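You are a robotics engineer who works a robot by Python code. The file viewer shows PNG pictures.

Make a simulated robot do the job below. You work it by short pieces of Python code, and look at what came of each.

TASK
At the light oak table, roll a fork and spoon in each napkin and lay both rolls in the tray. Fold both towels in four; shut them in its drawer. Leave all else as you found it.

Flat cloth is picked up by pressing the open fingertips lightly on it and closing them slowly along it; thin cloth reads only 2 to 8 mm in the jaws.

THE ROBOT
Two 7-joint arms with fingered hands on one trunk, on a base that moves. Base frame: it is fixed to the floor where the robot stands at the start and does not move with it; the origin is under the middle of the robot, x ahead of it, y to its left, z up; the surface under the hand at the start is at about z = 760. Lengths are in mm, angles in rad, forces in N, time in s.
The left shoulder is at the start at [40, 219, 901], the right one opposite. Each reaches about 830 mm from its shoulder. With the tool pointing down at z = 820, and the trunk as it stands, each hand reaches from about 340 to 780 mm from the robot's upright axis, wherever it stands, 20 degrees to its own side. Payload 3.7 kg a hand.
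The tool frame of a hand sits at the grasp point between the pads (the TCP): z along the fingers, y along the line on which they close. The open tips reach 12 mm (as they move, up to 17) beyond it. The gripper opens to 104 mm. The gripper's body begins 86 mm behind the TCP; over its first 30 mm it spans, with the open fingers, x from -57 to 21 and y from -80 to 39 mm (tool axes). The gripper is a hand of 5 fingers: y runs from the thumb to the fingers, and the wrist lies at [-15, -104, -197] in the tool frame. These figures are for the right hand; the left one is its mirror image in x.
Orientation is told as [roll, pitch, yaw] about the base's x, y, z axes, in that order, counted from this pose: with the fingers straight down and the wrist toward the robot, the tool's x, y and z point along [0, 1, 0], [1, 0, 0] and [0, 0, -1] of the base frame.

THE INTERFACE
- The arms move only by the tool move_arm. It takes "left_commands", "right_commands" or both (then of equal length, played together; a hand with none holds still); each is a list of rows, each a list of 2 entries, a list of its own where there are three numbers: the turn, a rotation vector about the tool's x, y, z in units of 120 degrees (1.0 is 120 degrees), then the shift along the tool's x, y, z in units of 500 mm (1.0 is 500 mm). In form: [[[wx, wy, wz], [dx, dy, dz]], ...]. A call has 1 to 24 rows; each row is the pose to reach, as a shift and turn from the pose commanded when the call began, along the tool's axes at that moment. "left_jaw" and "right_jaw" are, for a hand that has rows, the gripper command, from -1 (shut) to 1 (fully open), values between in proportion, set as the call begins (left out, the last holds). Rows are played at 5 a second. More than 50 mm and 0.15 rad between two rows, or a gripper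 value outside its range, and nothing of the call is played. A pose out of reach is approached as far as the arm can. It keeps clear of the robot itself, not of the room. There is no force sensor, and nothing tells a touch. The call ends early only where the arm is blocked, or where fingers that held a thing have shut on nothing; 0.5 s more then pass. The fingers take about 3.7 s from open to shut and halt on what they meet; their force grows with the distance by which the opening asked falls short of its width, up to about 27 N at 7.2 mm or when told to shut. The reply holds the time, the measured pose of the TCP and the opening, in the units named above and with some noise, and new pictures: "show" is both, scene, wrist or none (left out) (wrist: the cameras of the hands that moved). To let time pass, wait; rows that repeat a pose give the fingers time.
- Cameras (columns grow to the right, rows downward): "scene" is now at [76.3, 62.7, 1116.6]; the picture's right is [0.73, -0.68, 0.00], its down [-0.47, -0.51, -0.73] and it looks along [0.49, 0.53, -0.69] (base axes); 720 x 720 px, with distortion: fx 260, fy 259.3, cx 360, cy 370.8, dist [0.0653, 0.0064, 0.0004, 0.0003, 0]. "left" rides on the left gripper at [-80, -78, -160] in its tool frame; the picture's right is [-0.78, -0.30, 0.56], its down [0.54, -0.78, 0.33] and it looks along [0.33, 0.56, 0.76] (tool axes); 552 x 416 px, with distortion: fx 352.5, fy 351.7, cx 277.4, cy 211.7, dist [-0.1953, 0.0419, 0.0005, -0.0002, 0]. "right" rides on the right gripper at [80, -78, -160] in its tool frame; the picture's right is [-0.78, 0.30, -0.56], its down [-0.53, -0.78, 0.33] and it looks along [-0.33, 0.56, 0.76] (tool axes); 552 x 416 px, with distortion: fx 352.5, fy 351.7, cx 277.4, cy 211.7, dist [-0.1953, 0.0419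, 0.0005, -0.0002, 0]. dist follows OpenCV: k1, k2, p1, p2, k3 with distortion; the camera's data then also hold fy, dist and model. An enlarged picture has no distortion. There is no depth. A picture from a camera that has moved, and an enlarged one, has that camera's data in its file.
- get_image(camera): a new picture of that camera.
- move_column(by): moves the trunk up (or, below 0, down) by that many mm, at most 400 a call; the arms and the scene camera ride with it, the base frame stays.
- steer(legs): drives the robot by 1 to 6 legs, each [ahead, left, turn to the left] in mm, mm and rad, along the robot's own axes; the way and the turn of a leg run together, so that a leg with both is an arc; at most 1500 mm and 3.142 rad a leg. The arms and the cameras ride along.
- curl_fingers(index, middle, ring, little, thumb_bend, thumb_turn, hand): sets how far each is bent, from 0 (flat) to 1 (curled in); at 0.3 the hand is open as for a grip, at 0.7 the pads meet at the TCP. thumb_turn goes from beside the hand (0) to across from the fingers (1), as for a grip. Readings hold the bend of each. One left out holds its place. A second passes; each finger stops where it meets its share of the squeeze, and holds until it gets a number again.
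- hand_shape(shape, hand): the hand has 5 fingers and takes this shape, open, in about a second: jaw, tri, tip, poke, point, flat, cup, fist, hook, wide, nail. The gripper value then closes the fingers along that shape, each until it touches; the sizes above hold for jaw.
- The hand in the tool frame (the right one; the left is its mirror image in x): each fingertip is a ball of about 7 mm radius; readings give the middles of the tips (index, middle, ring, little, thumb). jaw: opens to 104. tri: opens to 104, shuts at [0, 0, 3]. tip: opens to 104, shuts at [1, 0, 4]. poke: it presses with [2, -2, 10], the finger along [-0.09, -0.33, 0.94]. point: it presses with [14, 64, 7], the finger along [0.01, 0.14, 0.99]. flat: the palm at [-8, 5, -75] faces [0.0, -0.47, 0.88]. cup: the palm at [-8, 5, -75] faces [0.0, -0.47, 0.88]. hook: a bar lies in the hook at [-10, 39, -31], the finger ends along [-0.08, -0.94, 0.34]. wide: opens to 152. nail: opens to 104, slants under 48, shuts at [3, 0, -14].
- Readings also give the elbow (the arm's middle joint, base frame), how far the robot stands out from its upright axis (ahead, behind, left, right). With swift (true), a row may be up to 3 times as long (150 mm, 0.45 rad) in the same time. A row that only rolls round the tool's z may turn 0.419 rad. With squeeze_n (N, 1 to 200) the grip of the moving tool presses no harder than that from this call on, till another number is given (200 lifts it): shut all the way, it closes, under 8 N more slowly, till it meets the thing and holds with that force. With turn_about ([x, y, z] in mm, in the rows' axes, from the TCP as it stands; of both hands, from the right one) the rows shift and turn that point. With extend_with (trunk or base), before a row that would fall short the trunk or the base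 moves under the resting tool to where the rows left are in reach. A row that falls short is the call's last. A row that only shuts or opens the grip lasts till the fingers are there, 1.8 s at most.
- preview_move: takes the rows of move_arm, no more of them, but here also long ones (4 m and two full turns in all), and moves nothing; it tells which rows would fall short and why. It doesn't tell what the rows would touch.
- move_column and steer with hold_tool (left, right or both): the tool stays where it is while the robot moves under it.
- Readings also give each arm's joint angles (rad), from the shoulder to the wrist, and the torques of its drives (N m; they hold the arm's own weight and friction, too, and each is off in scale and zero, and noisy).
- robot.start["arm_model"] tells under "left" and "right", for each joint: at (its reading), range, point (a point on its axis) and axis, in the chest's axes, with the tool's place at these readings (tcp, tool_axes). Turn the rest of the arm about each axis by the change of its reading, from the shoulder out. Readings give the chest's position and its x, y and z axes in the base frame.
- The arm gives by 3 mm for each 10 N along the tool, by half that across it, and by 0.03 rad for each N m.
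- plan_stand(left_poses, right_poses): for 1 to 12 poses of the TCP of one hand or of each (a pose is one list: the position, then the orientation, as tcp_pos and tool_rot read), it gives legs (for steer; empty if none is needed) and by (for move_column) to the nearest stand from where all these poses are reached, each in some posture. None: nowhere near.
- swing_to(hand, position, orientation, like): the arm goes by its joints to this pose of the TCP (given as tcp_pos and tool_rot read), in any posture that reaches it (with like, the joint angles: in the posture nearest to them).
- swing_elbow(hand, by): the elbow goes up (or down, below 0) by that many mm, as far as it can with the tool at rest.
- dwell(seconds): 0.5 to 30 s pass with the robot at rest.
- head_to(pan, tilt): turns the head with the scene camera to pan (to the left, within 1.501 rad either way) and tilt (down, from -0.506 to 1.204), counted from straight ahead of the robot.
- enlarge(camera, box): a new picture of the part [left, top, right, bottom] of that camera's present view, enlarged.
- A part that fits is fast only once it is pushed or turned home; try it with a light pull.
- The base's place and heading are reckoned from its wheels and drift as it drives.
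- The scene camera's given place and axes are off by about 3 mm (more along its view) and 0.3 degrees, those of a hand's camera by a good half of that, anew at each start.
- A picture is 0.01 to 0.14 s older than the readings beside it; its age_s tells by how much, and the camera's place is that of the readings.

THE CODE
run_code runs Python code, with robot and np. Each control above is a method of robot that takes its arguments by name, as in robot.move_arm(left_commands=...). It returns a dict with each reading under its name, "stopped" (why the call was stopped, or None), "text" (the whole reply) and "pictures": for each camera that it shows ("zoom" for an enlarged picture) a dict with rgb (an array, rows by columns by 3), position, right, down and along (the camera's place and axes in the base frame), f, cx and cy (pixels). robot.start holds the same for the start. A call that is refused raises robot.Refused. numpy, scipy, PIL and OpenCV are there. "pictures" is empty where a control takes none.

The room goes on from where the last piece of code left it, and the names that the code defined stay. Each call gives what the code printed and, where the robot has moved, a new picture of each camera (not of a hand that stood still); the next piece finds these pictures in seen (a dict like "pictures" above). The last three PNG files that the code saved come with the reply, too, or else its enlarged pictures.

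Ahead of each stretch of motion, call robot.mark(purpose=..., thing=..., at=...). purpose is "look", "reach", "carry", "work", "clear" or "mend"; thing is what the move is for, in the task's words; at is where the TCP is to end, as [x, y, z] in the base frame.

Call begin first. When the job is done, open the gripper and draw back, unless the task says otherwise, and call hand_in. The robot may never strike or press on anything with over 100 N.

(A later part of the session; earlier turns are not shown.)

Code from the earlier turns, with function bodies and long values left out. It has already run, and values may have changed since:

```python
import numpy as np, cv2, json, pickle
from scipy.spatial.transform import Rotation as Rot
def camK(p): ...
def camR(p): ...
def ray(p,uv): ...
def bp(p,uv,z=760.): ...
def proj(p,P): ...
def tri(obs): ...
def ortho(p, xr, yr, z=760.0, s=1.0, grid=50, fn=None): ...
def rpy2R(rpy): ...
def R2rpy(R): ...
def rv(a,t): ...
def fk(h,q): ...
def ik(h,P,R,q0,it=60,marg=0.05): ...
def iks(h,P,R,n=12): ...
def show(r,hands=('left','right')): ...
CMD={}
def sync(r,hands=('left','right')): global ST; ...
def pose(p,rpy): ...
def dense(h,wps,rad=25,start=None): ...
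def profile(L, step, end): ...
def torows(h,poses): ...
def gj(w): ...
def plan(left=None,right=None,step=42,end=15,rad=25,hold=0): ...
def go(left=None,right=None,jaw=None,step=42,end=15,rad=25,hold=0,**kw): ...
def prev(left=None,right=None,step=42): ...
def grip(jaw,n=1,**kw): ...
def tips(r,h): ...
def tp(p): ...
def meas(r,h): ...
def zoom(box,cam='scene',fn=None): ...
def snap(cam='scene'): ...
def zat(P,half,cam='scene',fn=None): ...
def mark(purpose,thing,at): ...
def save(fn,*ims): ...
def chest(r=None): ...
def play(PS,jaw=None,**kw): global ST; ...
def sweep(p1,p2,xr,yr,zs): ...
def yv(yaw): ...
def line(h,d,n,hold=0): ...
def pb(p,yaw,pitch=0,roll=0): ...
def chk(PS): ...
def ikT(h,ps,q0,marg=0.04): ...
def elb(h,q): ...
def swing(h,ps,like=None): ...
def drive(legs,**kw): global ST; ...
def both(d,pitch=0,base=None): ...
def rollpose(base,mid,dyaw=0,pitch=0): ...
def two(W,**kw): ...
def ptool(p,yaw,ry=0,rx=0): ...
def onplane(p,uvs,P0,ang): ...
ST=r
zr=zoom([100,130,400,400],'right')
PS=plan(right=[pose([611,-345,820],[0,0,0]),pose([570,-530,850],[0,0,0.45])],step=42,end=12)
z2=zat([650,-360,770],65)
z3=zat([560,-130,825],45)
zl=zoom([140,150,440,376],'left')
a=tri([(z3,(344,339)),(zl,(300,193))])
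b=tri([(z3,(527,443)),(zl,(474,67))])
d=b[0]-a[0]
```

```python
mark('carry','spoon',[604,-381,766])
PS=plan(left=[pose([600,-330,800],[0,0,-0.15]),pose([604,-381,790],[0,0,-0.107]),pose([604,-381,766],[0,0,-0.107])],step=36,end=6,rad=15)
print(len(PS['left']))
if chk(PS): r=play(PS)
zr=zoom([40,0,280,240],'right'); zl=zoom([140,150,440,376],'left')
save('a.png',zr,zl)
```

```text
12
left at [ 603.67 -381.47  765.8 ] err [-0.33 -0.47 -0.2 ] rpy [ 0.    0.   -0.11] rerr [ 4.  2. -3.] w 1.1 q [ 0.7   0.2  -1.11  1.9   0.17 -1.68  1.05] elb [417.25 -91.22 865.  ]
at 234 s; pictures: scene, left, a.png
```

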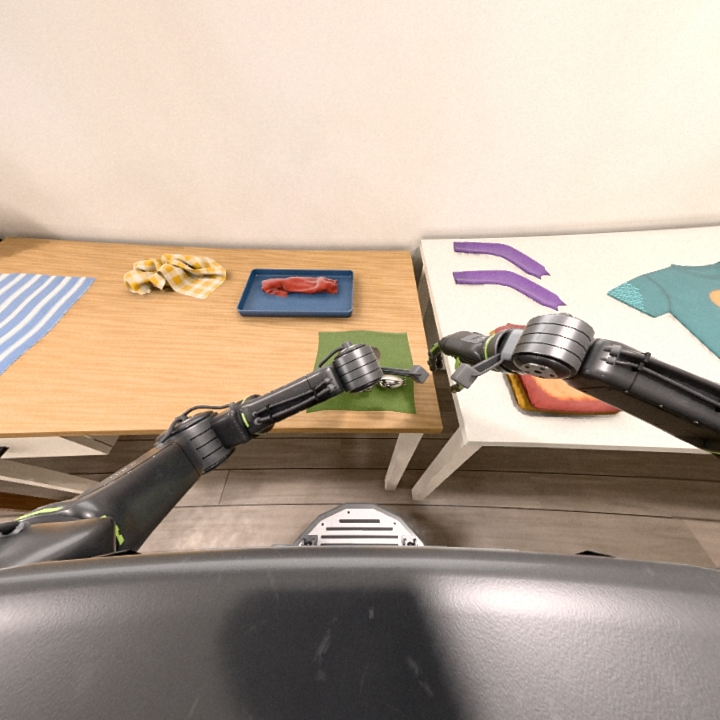

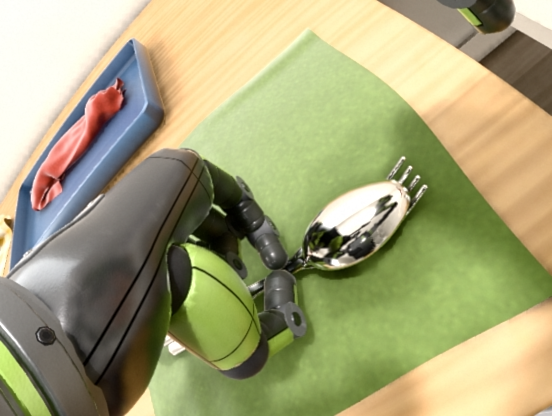

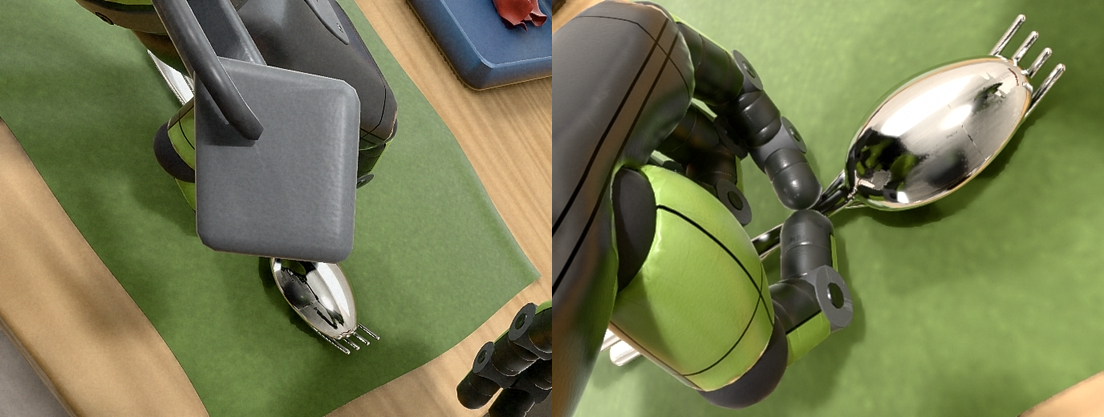

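```python
mark('clear','spoon',[604,-381,764])
r=play({'left':line('left',[0,0,-2],1,hold=2)},jaw={'left':20},squeeze_n=200)
mark('clear','spoon',[560,-265,825])
PS=plan(left=[pose([604,-378,800],[0,0,-0.12]),pose([555,-265,830],[0,0,-1.0])],step=42,end=12)
if chk(PS): r=play(PS)
r=robot.hand_shape(shape='tri',hand='left'); ST=r
print(np.array(r['right_fingertips']),np.array(r['left_fingertips']))
z2=zat([650,-360,770],65)
save('a.png',z2,ortho(z2,(500,800),(-510,-210),z=770,s=2.4,grid=20))
save('b.png',zoom([40,0,280,240],'right'))
```

```text
left at [ 604.11 -381.23  763.7 ] err [ 0.11 -0.23 -0.3 ] rpy [ 0.    0.   -0.11] rerr [ 4.  2. -3.] w 19.9 q [ 0.7   0.2  -1.11  1.89  0.17 -1.67  1.05] elb [416.59 -90.92 865.2 ]
left at [ 554.96 -264.93  829.4 ] err [-0.04  0.07 -0.6 ] rpy [ 0.  0. -1.] rerr [0. 0. 3.] w 20.2 q [ 0.74  0.78 -0.87  2.21  1.05 -1.28  0.13] elb [376.15  75.04 934.9 ]
[[  8.5  29.5   4. ]
 [ -7.8  30.1   4.6]
 [-24.9  -7.3 -55.8]
 [-36.4  -9.1 -62. ]
 [  0.1 -31.2   2.4]] [[ -7.3  57.1   3.7]
 [  9.7  54.6   5.1]
 [ 24.7  -6.9 -54.5]
 [ 35.5  -8.  -62.2]
 [ -1.3 -57.4   1.5]]
at 239 s; pictures: scene, left, a.png, b.png
```

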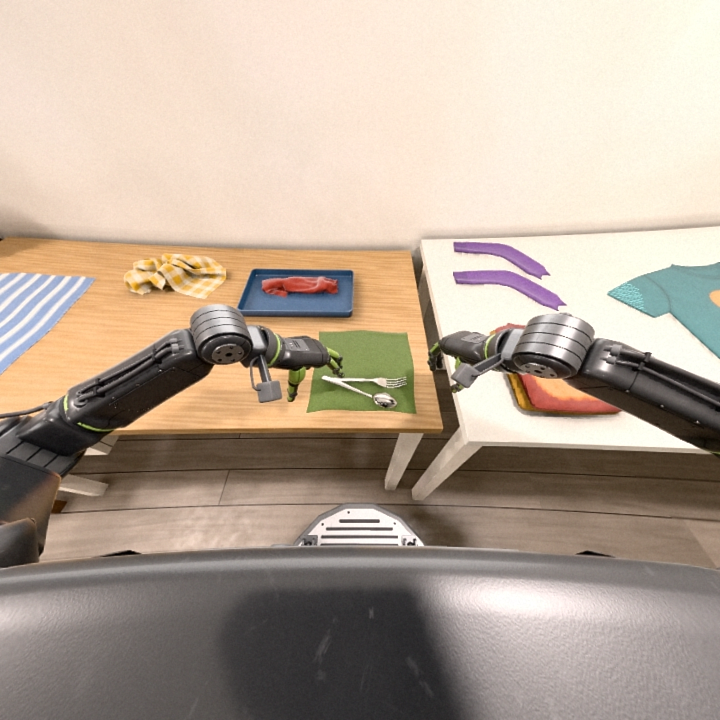

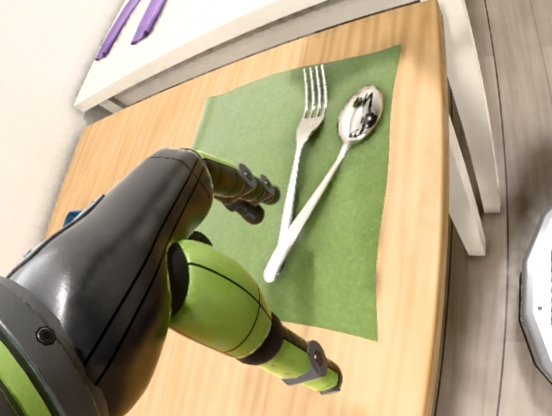

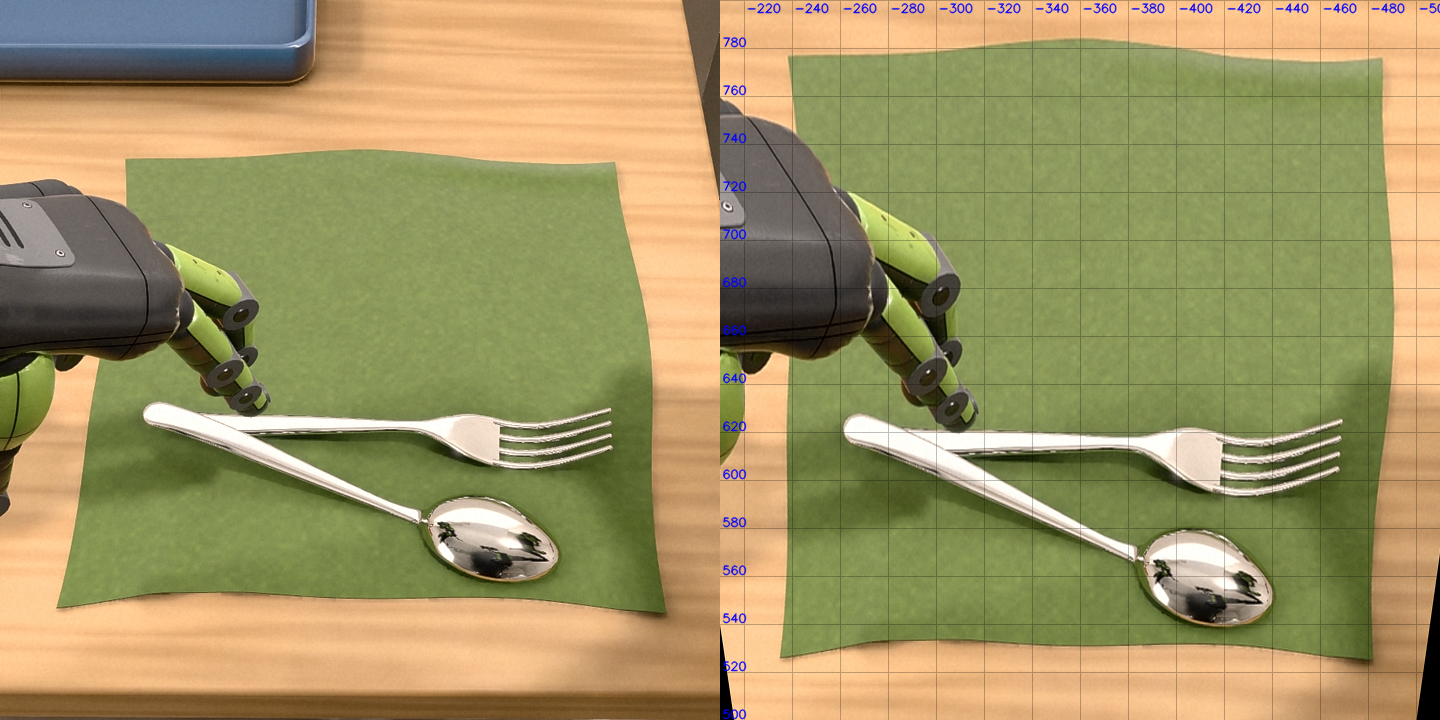

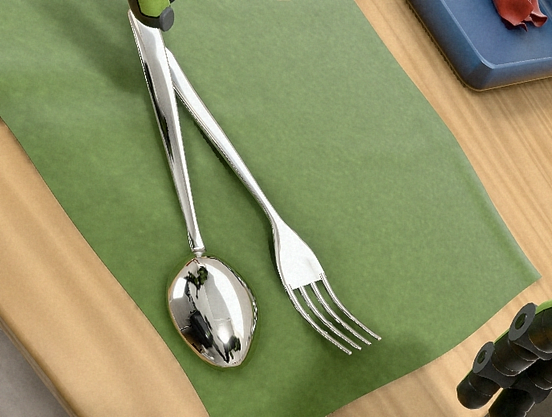

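```python
pr=snap('right')
print('right-told bowl tip/root',bp(pr,[(40+228*240/552,367*240/417),(40+198*240/552,252*240/417)],765))
tail=np.array([608.,-261.,0])
def pushpose(a,z=777.5):
    Rz=Rot.from_euler('z',a).as_matrix()
    p=tail+Rz@(np.array([549.5,-366.5,0])-tail); p[2]=z
    return ptool(p,1.165+a,0,-0.07)
mark('mend','spoon',pushpose(-0.035)[0])
PS=plan(left=[pose([545,-180,830],[0,0,-1.45])],right=[pushpose(-0.035,815),pushpose(-0.035,780)],step=36,end=8,rad=20)
print(len(PS['left']))
if chk(PS): r=play(PS,jaw={'left':46,'right':67})
print(tips(ST,'right'))
z2=zat([600,-360,770],55); zr=zoom([60,130,400,416],'right')
save('a.png',z2,zr)
```

```text
right-told bowl tip/root [[ 565.71 -449.71  765.  ]
 [ 586.99 -399.6   765.  ]]
10
left at [ 545.41 -180.78  830.4 ] err [ 0.41 -0.78  0.4 ] rpy [ 0.    0.   -1.45] rerr [ 0.  0. -2.] w 44.8 q [ 0.72  1.   -0.77  2.05  1.59 -1.26 -0.65] elb [337.38 123.13 973.1 ]
right at [ 545.5  -364.29  779.8 ] err [-0.34  0.1  -0.2 ] rpy [ 0.   -0.07  1.13] rerr [ 3. -1.  1.] w 66.9 q [ 0.8   0.64 -1.16  2.1   0.89 -1.06  0.17] elb [ 408.27 -750.51  922.  ]
[[ 554.32 -323.93  778.93]
 [ 570.28 -329.47  779.27]
 [ 563.2  -385.16  834.92]
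 [ 572.65 -392.09  840.97]
 [ 527.9  -401.93  773.55]]
at 242 s; pictures: scene, right, left, a.png
```

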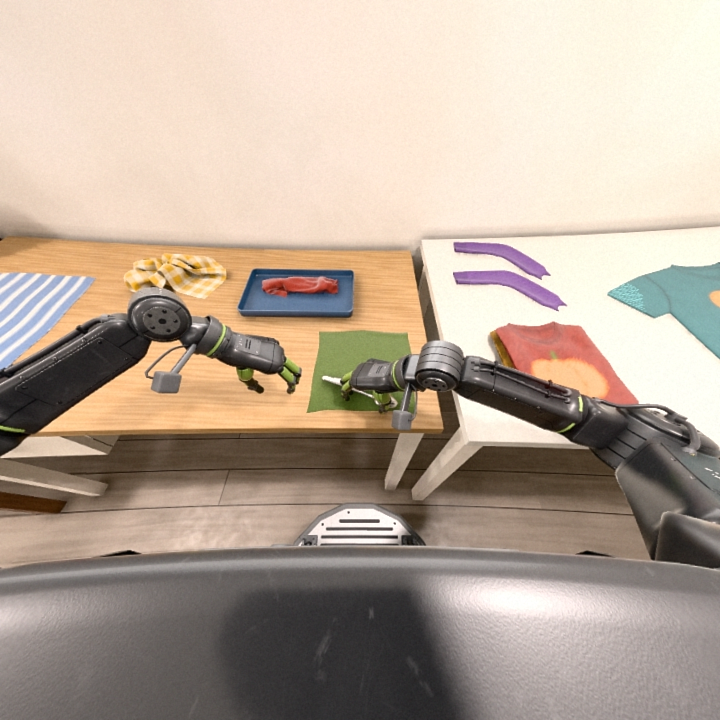

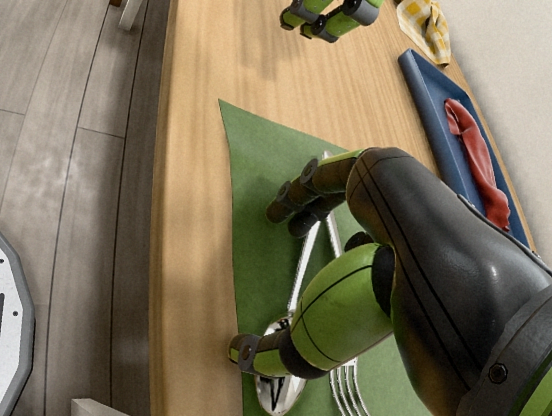

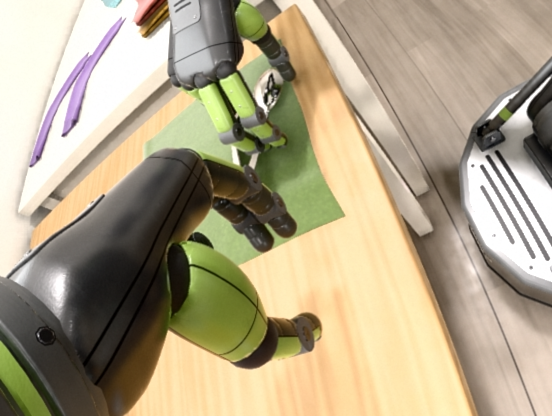

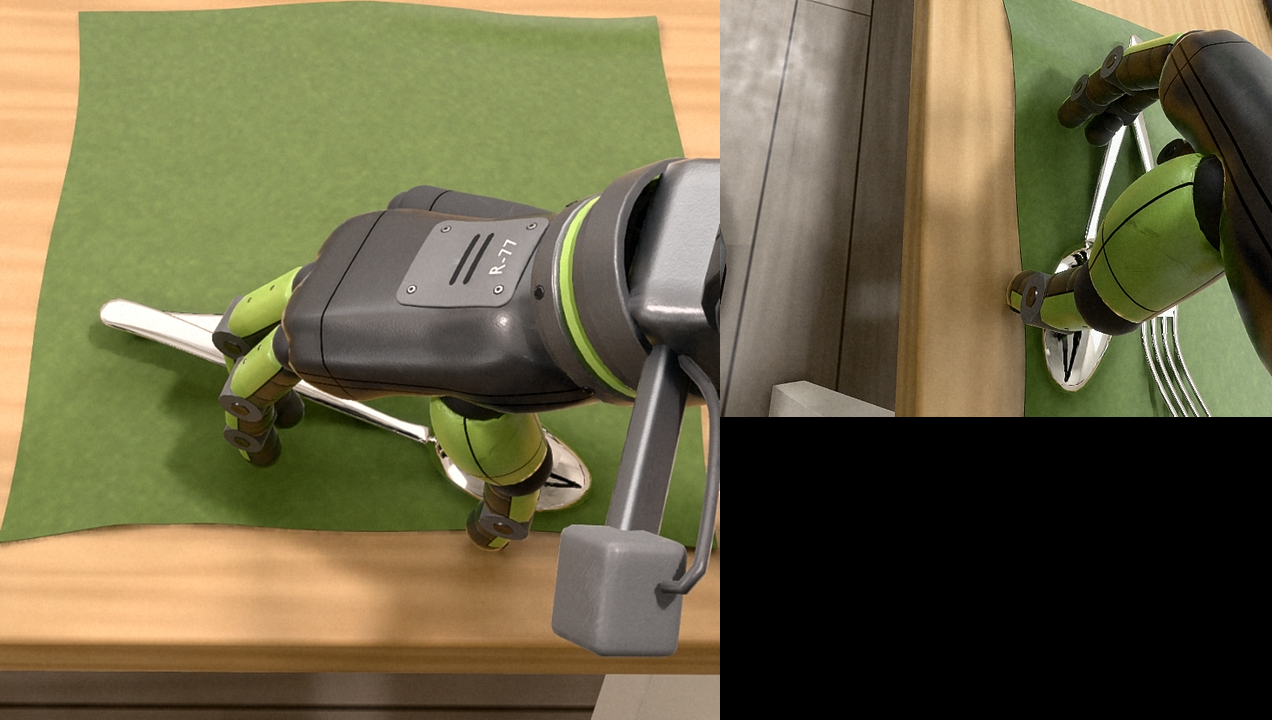

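```python
mark('mend','spoon',pushpose(0.16)[0])
PS={'right':[pushpose(a,z) for a,z in ((-0.005,779.3),(0.03,778.8),(0.07,778.8),(0.115,778.8),(0.16,778.8))]}
r=play(PS)
print(tips(ST,'right'))
z2=zat([600,-360,770],55); zr=zoom([60,130,400,416],'right')
save('a.png',z2,zr)
```

```text
right at [ 566.78 -375.26  778.  ] err [-0.28 -0.79 -0.8 ] rpy [-0.   -0.08  1.32] rerr [ 6. -6. -0.] w 66.9 q [ 0.87  0.66 -1.17  1.96  1.18 -0.99 -0.19] elb [ 418.73 -755.83  938.  ]
[[ 567.67 -333.96  777.26]
 [ 584.4  -336.33  777.66]
 [ 587.9  -392.5   833.17]
 [ 598.47 -397.5   839.26]
 [ 556.78 -415.57  771.59]]
at 244 s; pictures: scene, right, a.png
```

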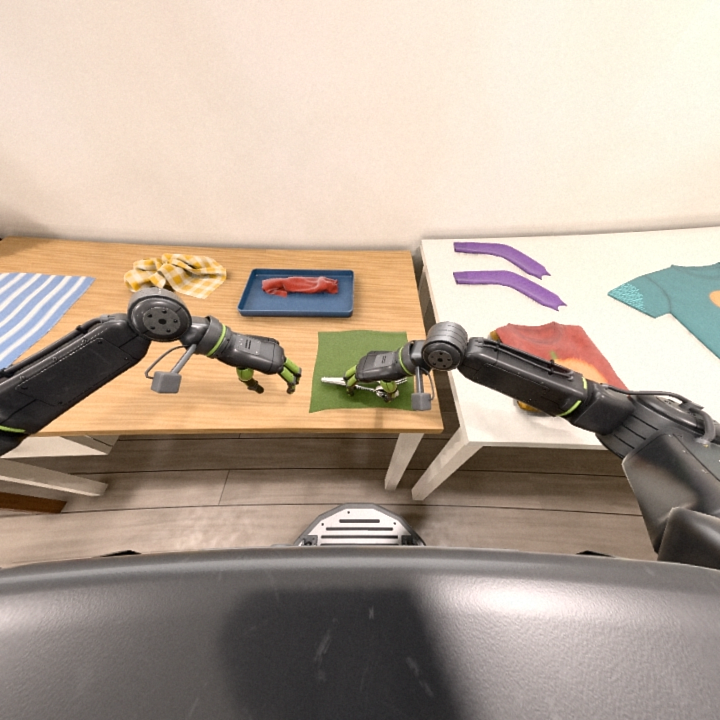

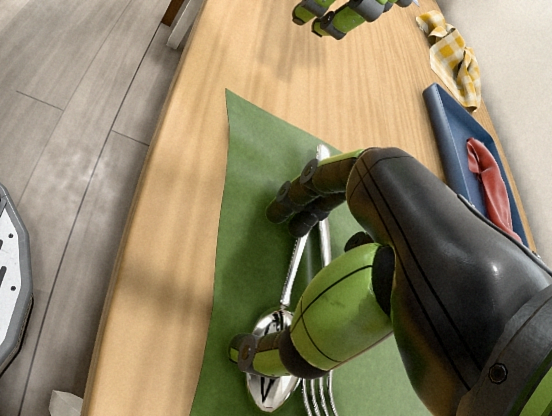

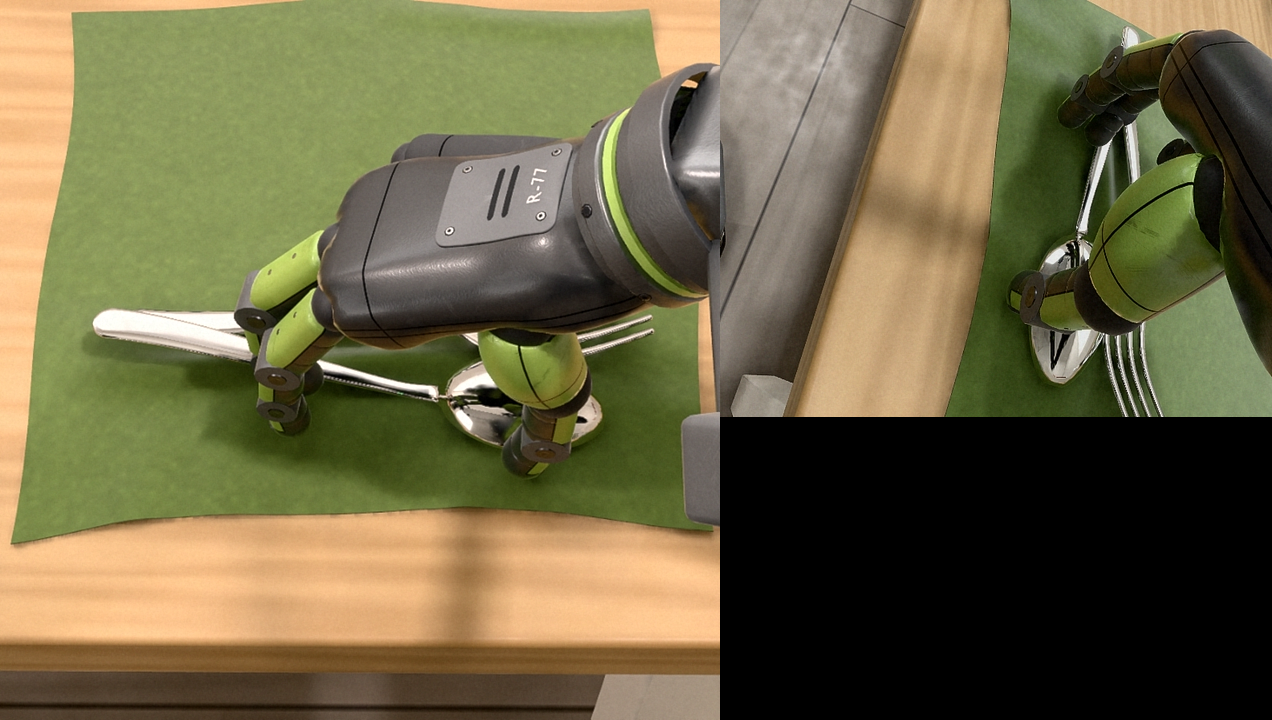

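```python
mark('mend','spoon',pushpose(0.33)[0])
PS={'right':[pushpose(a,779.2) for a in (0.2,0.245,0.29,0.33)]}
r=play(PS)
print(tips(ST,'right'))
z2=zat([630,-360,770],62); zr=zoom([60,130,400,416],'right')
save('a.png',z2,zr);save('b.png',ortho(z2,(500,820),(-510,-210),z=768,s=2.4,grid=20))
```

```text
right at [ 586.18 -379.51  779.  ] err [-0.67  0.25 -0.2 ] rpy [ 0.   -0.07  1.49] rerr [ 3. -0. -1.] w 66.9 q [ 0.93  0.62 -1.16  1.81  1.4  -1.03 -0.51] elb [ 432.18 -745.6   946.1 ]
[[ 580.09 -338.65  778.13]
 [ 596.98 -338.17  778.47]
 [ 610.13 -392.74  834.12]
 [ 621.43 -395.86  840.17]
 [ 583.09 -420.95  772.75]]
at 245 s; pictures: scene, right, a.png, b.png
```

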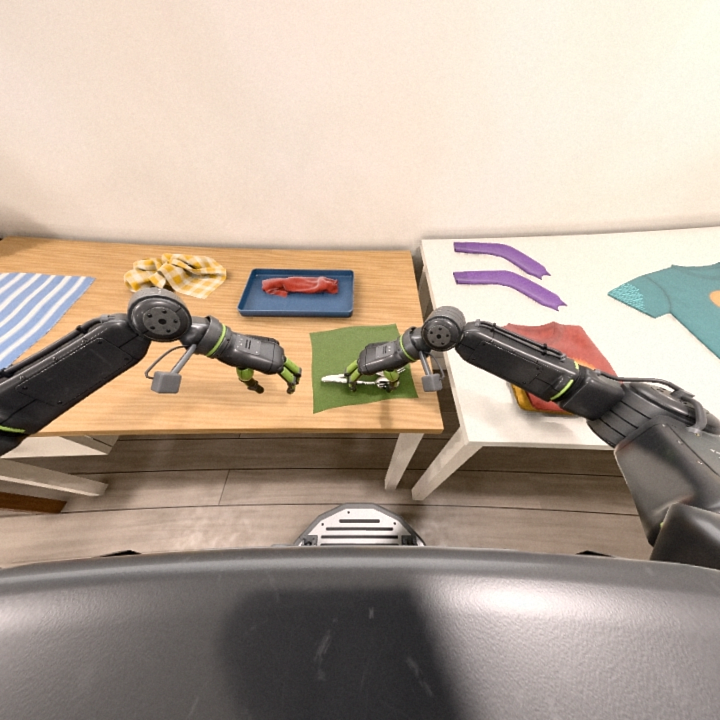

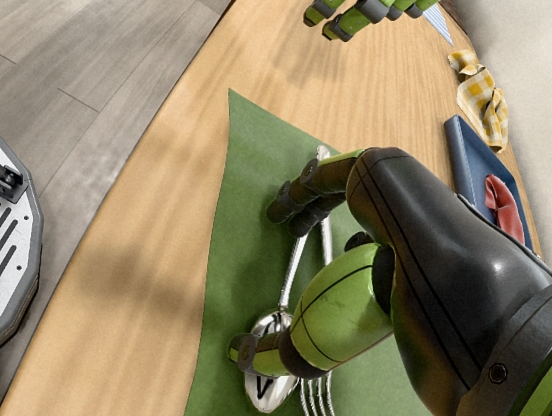

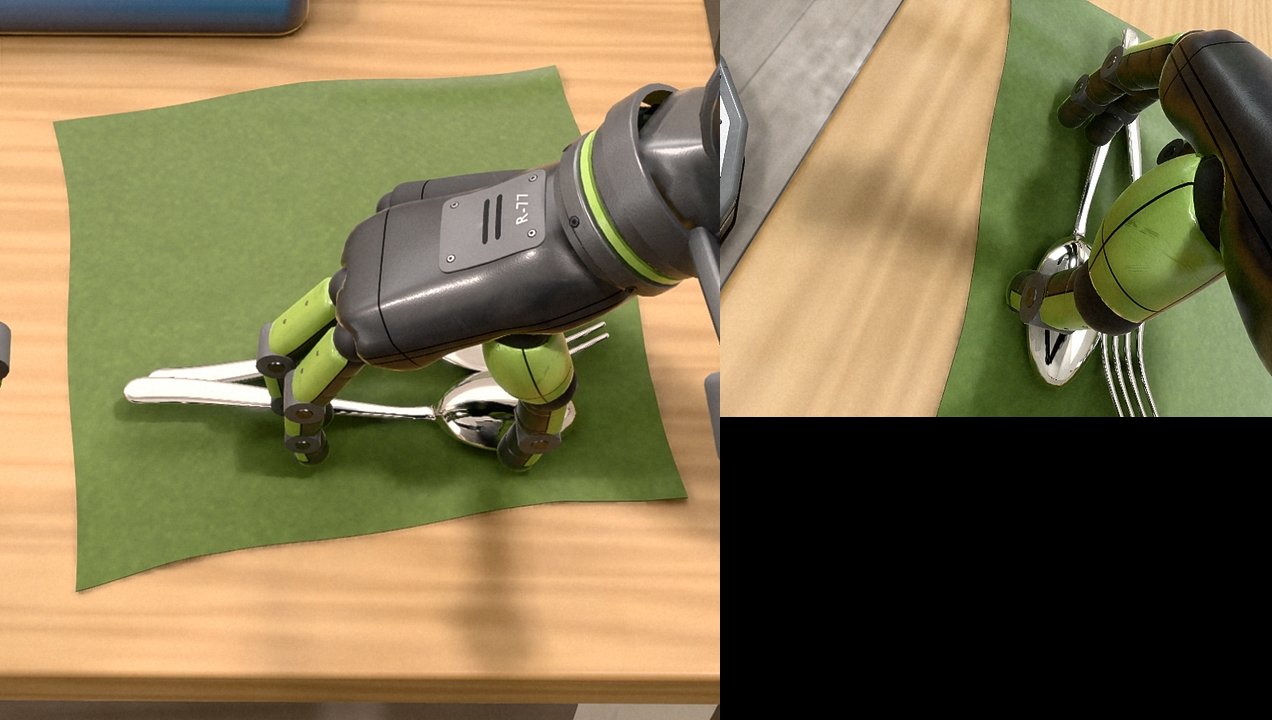

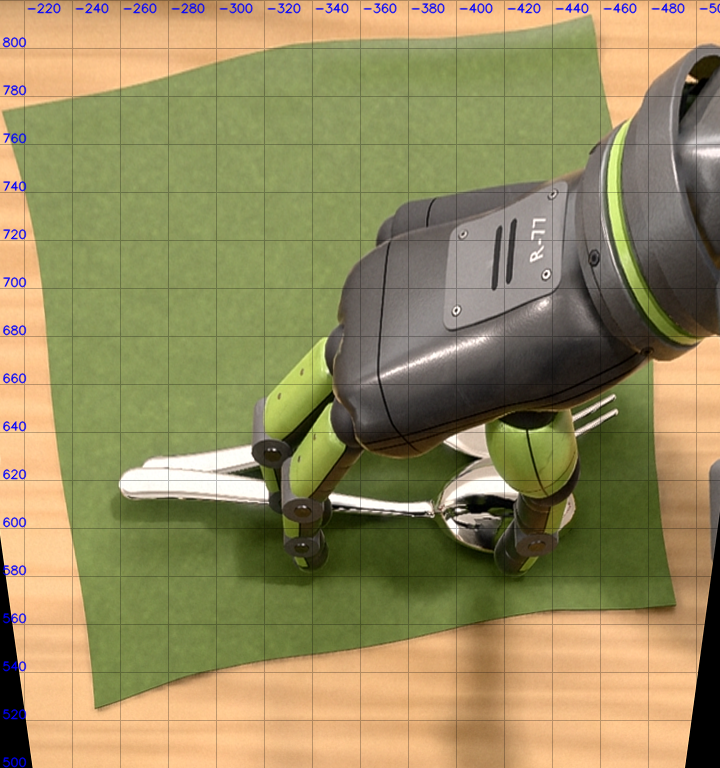

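```python
mark('reach','napkin',[574.5,-446.5,773])
L1=pose([546,-292,785],[0,0,-1.33]); L2=pose([546,-292,768],[0,0,-1.33])
Ra=ptool([576,-385,786],1.52,0,-0.05); R1=ptool([574.5,-446.5,786],1.67,0,-0.03); R2=ptool([574.5,-446.5,774.5],1.67,0,-0.03)
L1=ptool(L1[0],-1.33,0,-0.03);L2=ptool(L2[0],-1.33,0,-0.03)
PS=plan(left=[ptool([546,-280,810],-1.35,0,-0.03),L1,L2],right=[Ra,R1,R2],step=24,end=4,rad=10)
print(len(PS['left']))
if chk(PS): r=play(PS,jaw={'left':46,'right':46})
print(tips(ST,'left'));print(tips(ST,'right'))
z2=zat([600,-360,770],58); zr=zoom([120,130,400,416],'right');zl=zoom([150,130,430,416],'left')
save('a.png',z2);save('b.png',zl,zr)
```

```text
10
left at [ 545.81 -293.33  770.  ] err [-0.19 -1.33  2.  ] rpy [ 0.01 -0.02 -1.33] rerr [ 7. -3. -4.] w 45.1 q [ 0.69  0.71 -0.97  2.04  1.17 -1.14 -0.3 ] elb [375.89  58.12 913.9 ]
right at [ 573.28 -447.37  774.9 ] err [-1.22 -0.87  0.4 ] rpy [-0.   -0.03  1.67] rerr [ 0. -3. -0.] w 44.5 q [ 0.93  0.77 -1.16  1.81  1.6  -1.13 -0.82] elb [ 411.96 -782.34  964.  ]
[[ 544.3  -325.36  766.99]
 [ 561.75 -320.12  767.16]
 [ 567.75 -278.45  824.92]
 [ 578.72 -275.44  831.47]
 [ 538.79 -262.92  766.05]]
[[ 561.27 -418.42  772.07]
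 [ 578.54 -417.3   771.81]
 [ 598.99 -453.91  829.73]
 [ 610.4  -454.69  836.71]
 [ 576.24 -478.02  770.67]]
at 248 s; pictures: scene, right, left, a.png, b.png
```

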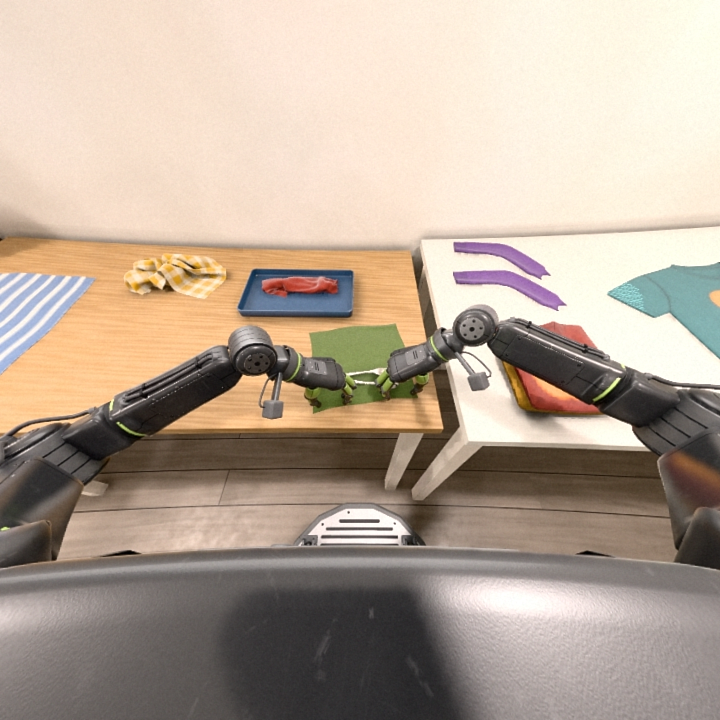

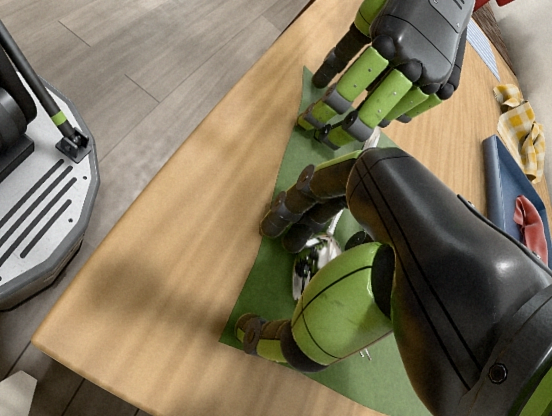

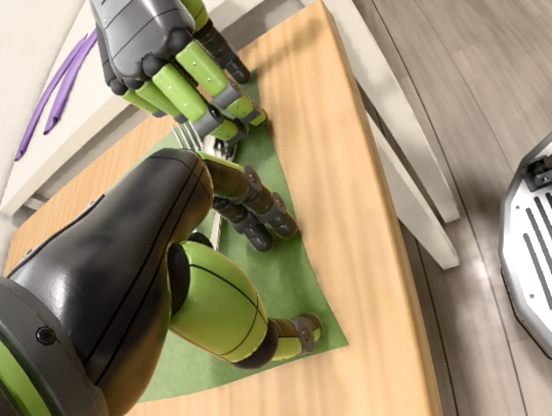

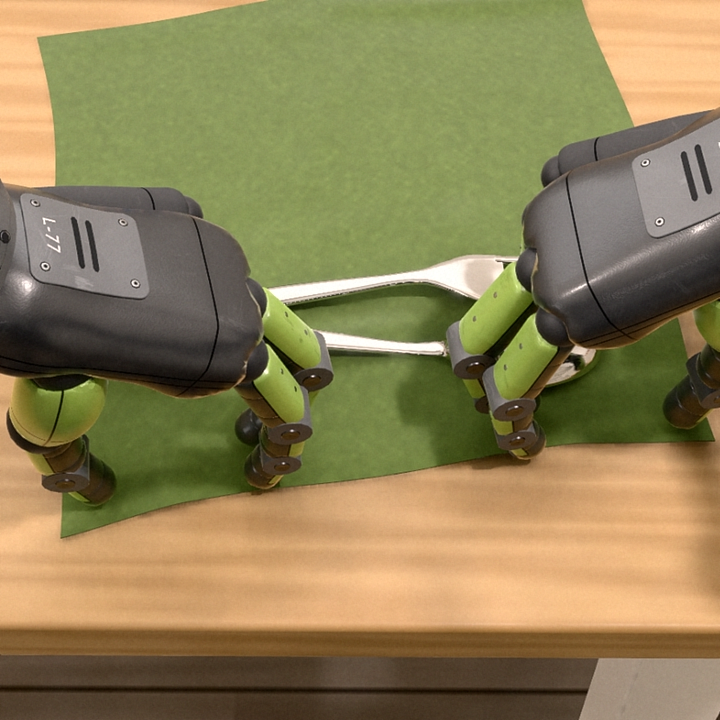

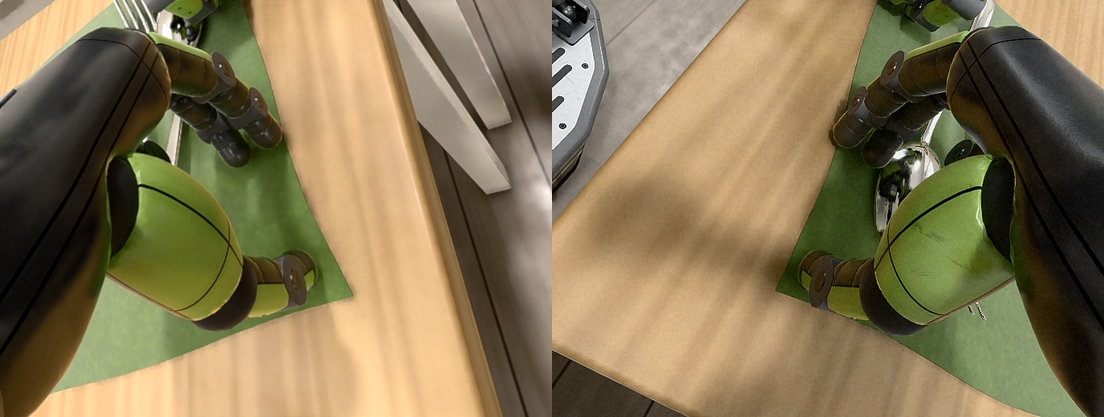

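```python
mark('work','napkin',[574,-431,773])
def sidepinch(dl,dr,n=6,w=12,dz=(0,0),sq=15):
    PS={}
    for h,d,z in (('left',dl,dz[0]),('right',dr,dz[1])):
        if d is None: continue
        p,R=CMD[h];y=R[:,1].copy();y[2]=0;y/=np.linalg.norm(y)
        PS[h]=[(p+y*d*(i+1)/n+np.array([0,0,z]),R) for i in range(n)]
    return play(PS,jaw={h:w for h in PS},squeeze_n=sq)
r=sidepinch(15,14,dz=(0,-1.3))
print(tips(ST,'left'));print(tips(ST,'right'))
z2=zat([600,-360,770],58); zr=zoom([120,130,400,416],'right');zl=zoom([150,130,430,416],'left')
save('a.png',z2);save('b.png',zl,zr)
```

```text
left at [ 549.54 -307.7   768.6 ] err [-0.04 -1.13  0.6 ] rpy [ 0.   -0.03 -1.33] rerr [ 5. -3. -4.] w 7.6 q [ 0.7   0.67 -0.99  2.01  1.14 -1.15 -0.29] elb [384.17  45.94 909.9 ]
right at [ 572.7  -432.85  774.4 ] err [-0.41 -0.28  1.2 ] rpy [-0.   -0.03  1.67] rerr [ 2. -3. -0.] w 10.6 q [ 0.94  0.73 -1.17  1.81  1.58 -1.12 -0.79] elb [ 418.2  -773.93  960.  ]
[[ 543.56 -315.69  765.83]
 [ 560.36 -311.96  765.51]
 [ 571.2  -293.21  830.09]
 [ 582.18 -291.94  836.17]
 [ 547.62 -299.28  765.78]]
[[ 564.08 -420.83  770.89]
 [ 580.4  -419.19  770.54]
 [ 598.42 -439.5   829.21]
 [ 608.7  -439.03  837.13]
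 [ 574.57 -445.41  770.49]]
at 249 s; pictures: scene, right, left, a.png, b.png
```

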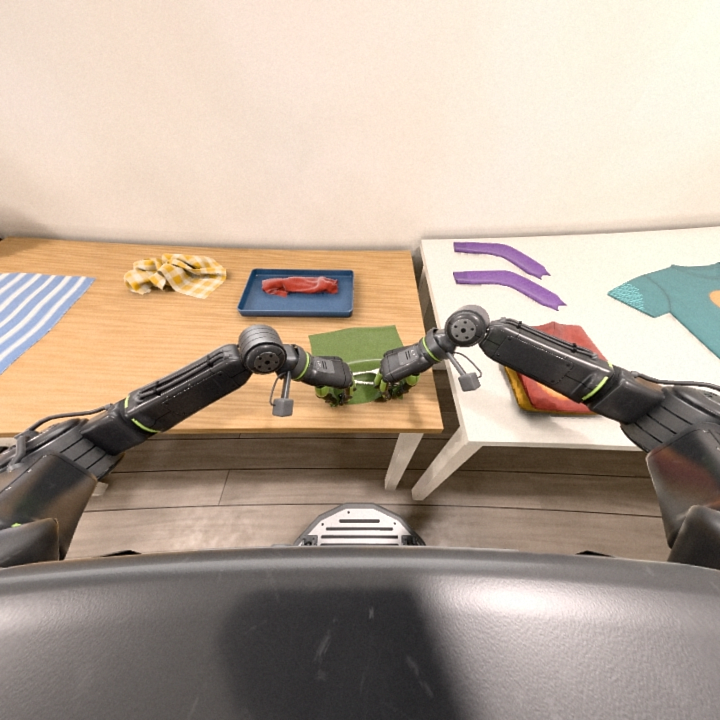

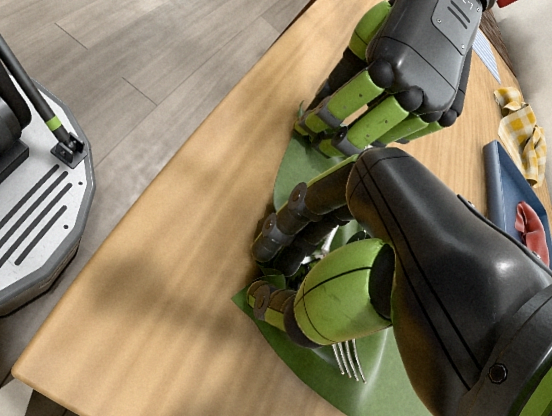

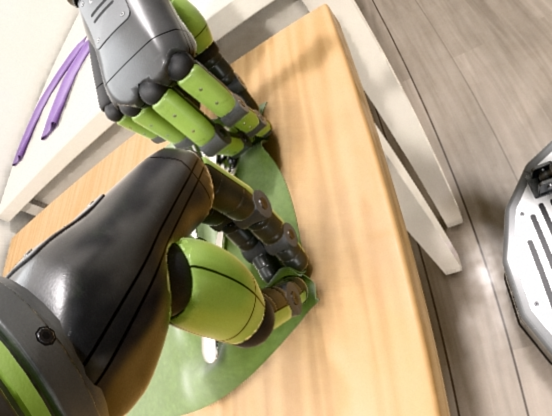

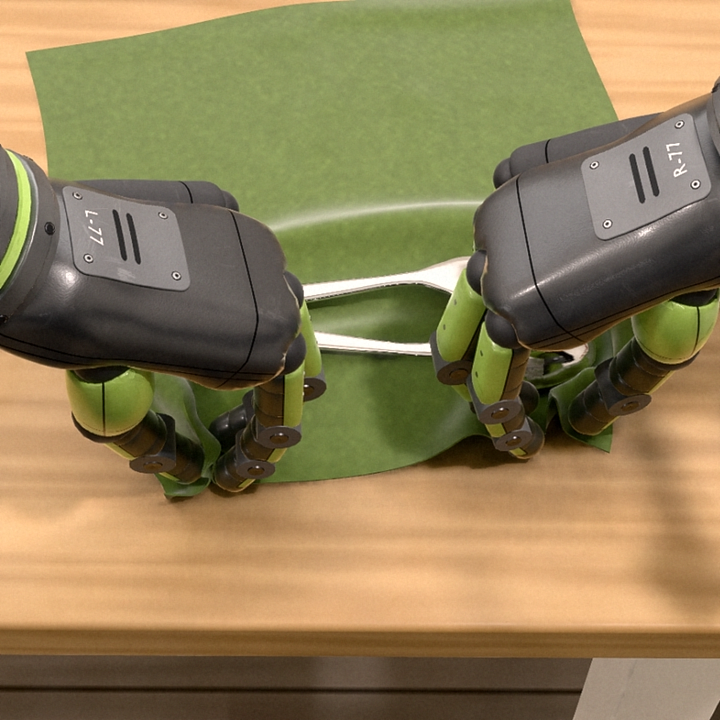

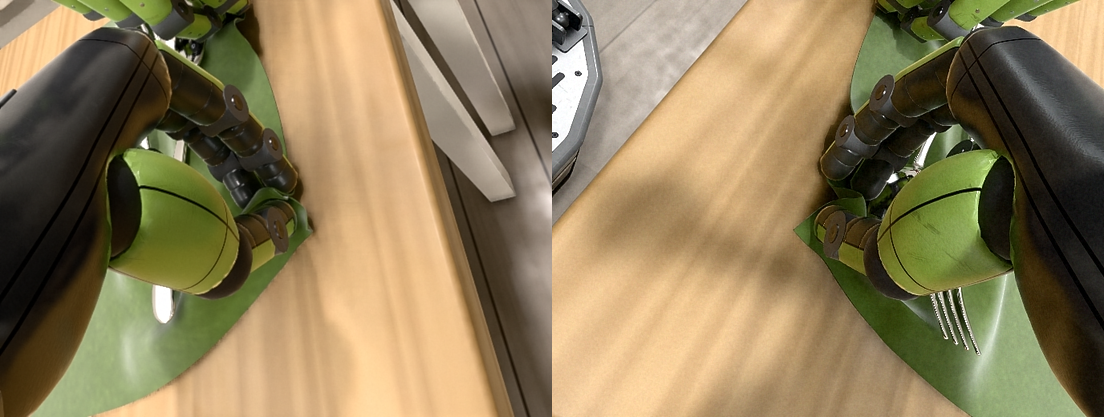

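```python
r=grip({'left':0,'right':0},squeeze_n=15)
mark('work','napkin',[590,-433,820])
PS=plan(left=[pb([555,-306,790],-1.35,0.05),pb([572,-304,812],-1.38,0.2)],right=[pb([576,-433,795],1.66,0.05),pb([590,-434,820],1.64,0.2)],step=12,end=8)
if chk(PS): r=play(PS)
z2=zat([600,-360,780],58); zr=zoom([120,130,400,416],'right');zl=zoom([150,130,430,416],'left')
save('a.png',z2);save('b.png',zl,zr)
```

```text
left at [ 549.3  -307.96  768.8 ] err [-0.28 -1.4   0.8 ] rpy [ 0.   -0.03 -1.33] rerr [ 4. -1. -4.] w 2.5 q [ 0.7   0.67 -0.99  2.01  1.14 -1.15 -0.29] elb [383.15  45.88 910.  ]
right at [ 573.78 -433.1   775.4 ] err [ 0.66 -0.54  2.2 ] rpy [-0.01 -0.03  1.67] rerr [ 4. -7. -0.] w 0.0 q [ 0.94  0.73 -1.16  1.81  1.58 -1.12 -0.79] elb [ 418.2  -773.93  960.  ]
left at [ 572.51 -304.47  810.9 ] err [ 0.51 -0.47 -1.1 ] rpy [-0.2   0.04 -1.38] rerr [ 6.  1. -0.] w 2.5 q [ 0.88  0.57 -0.95  1.8   1.44 -1.37 -0.34] elb [427.11  21.71 932.8 ]
right at [ 589.73 -434.54  819.4 ] err [-0.27 -0.54 -0.6 ] rpy [ 0.19 -0.02  1.64] rerr [ 6. -5.  5.] w 0.0 q [ 1.06  0.64 -1.13  1.63  1.76 -1.33 -0.73] elb [ 447.69 -750.92  979.1 ]
at 253 s; pictures: scene, right, left, a.png, b.png
```

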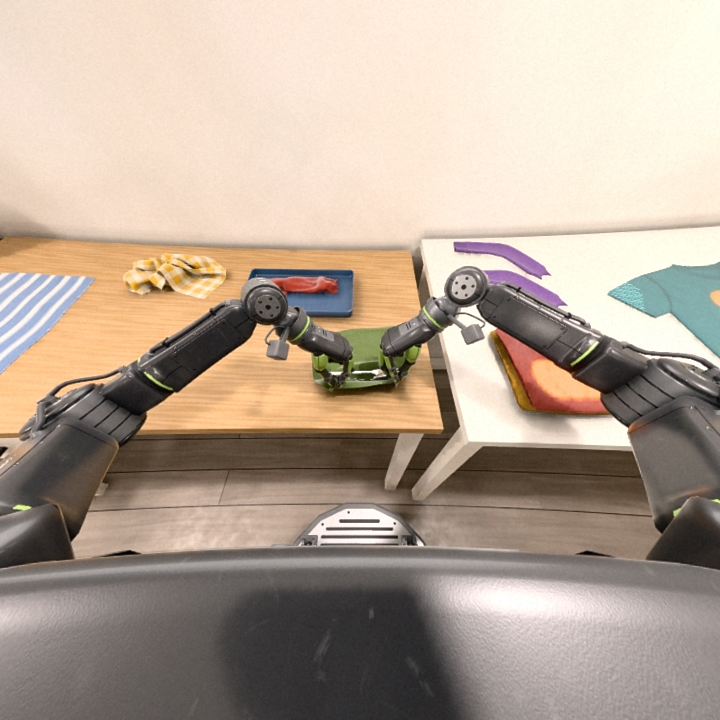

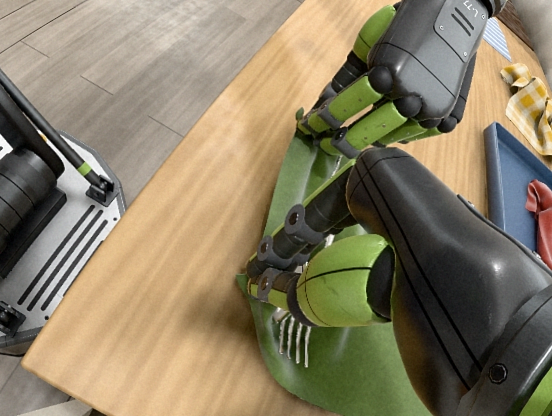

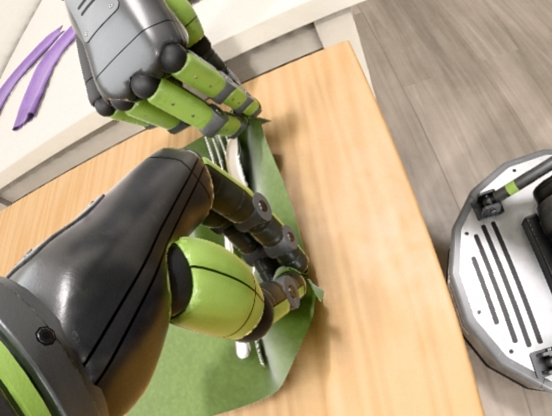

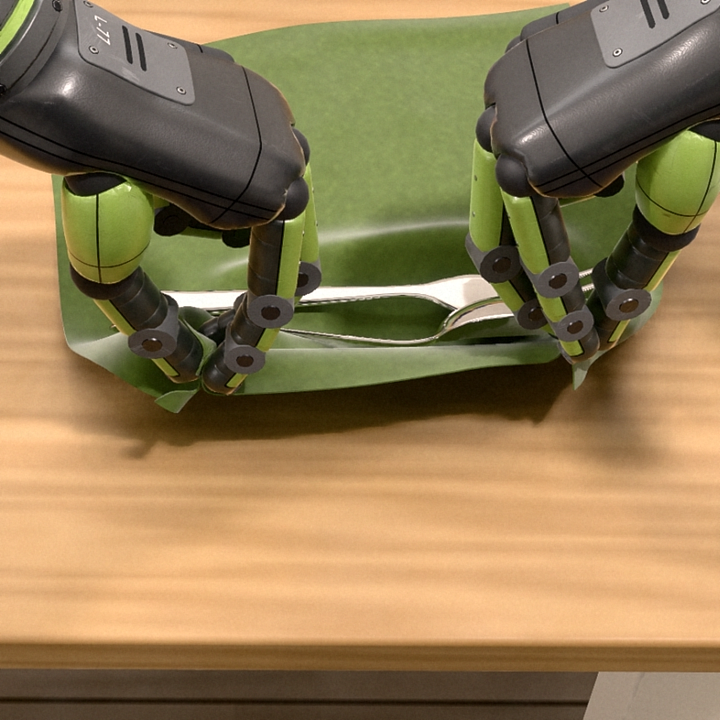

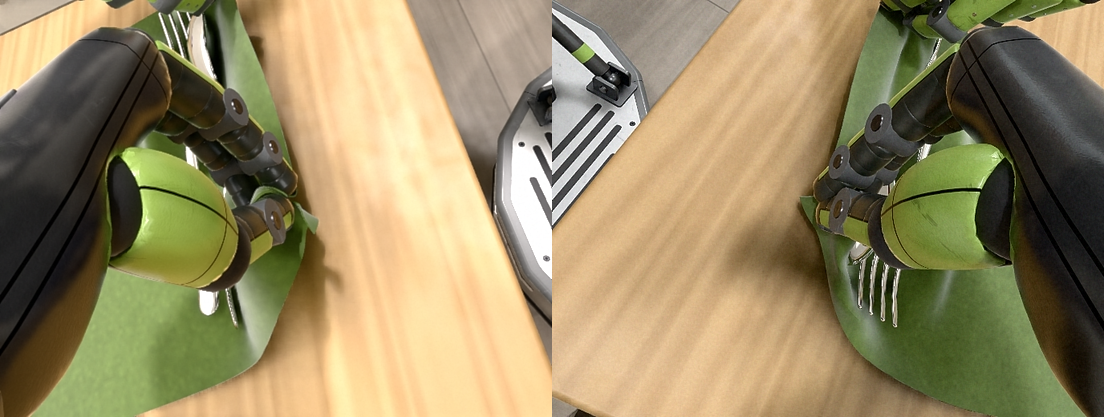

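```python
mark('work','napkin',[640,-436,822])
PS=plan(left=[pb([598,-302,823],-1.42,0.35),pb([630,-299,816],-1.45,0.5)],right=[pb([612,-435,830],1.64,0.35),pb([640,-436,824],1.64,0.5)],step=14,end=10)
if chk(PS): r=play(PS)
z2=zat([630,-360,780],58); zr=zoom([120,130,400,416],'right');zl=zoom([150,130,430,416],'left')
save('a.png',z2);save('b.png',zl,zr)
```

```text
left at [ 630.09 -299.35  815.7 ] err [ 0.09 -0.35 -0.3 ] rpy [-0.5   0.06 -1.47] rerr [ 1.  1. -1.] w 2.5 q [ 1.04  0.35 -0.94  1.18  1.68 -1.61 -0.61] elb [474.89 -42.69 956.1 ]
right at [ 639.73 -436.64  823.4 ] err [-0.27 -0.64 -0.6 ] rpy [ 0.5  -0.03  1.63] rerr [-2. -2. -1.] w 0.0 q [ 1.16  0.39 -1.13  1.02  1.93 -1.63 -0.88] elb [ 491.42 -677.1   988.9 ]
at 256 s; pictures: scene, right, left, a.png, b.png
```

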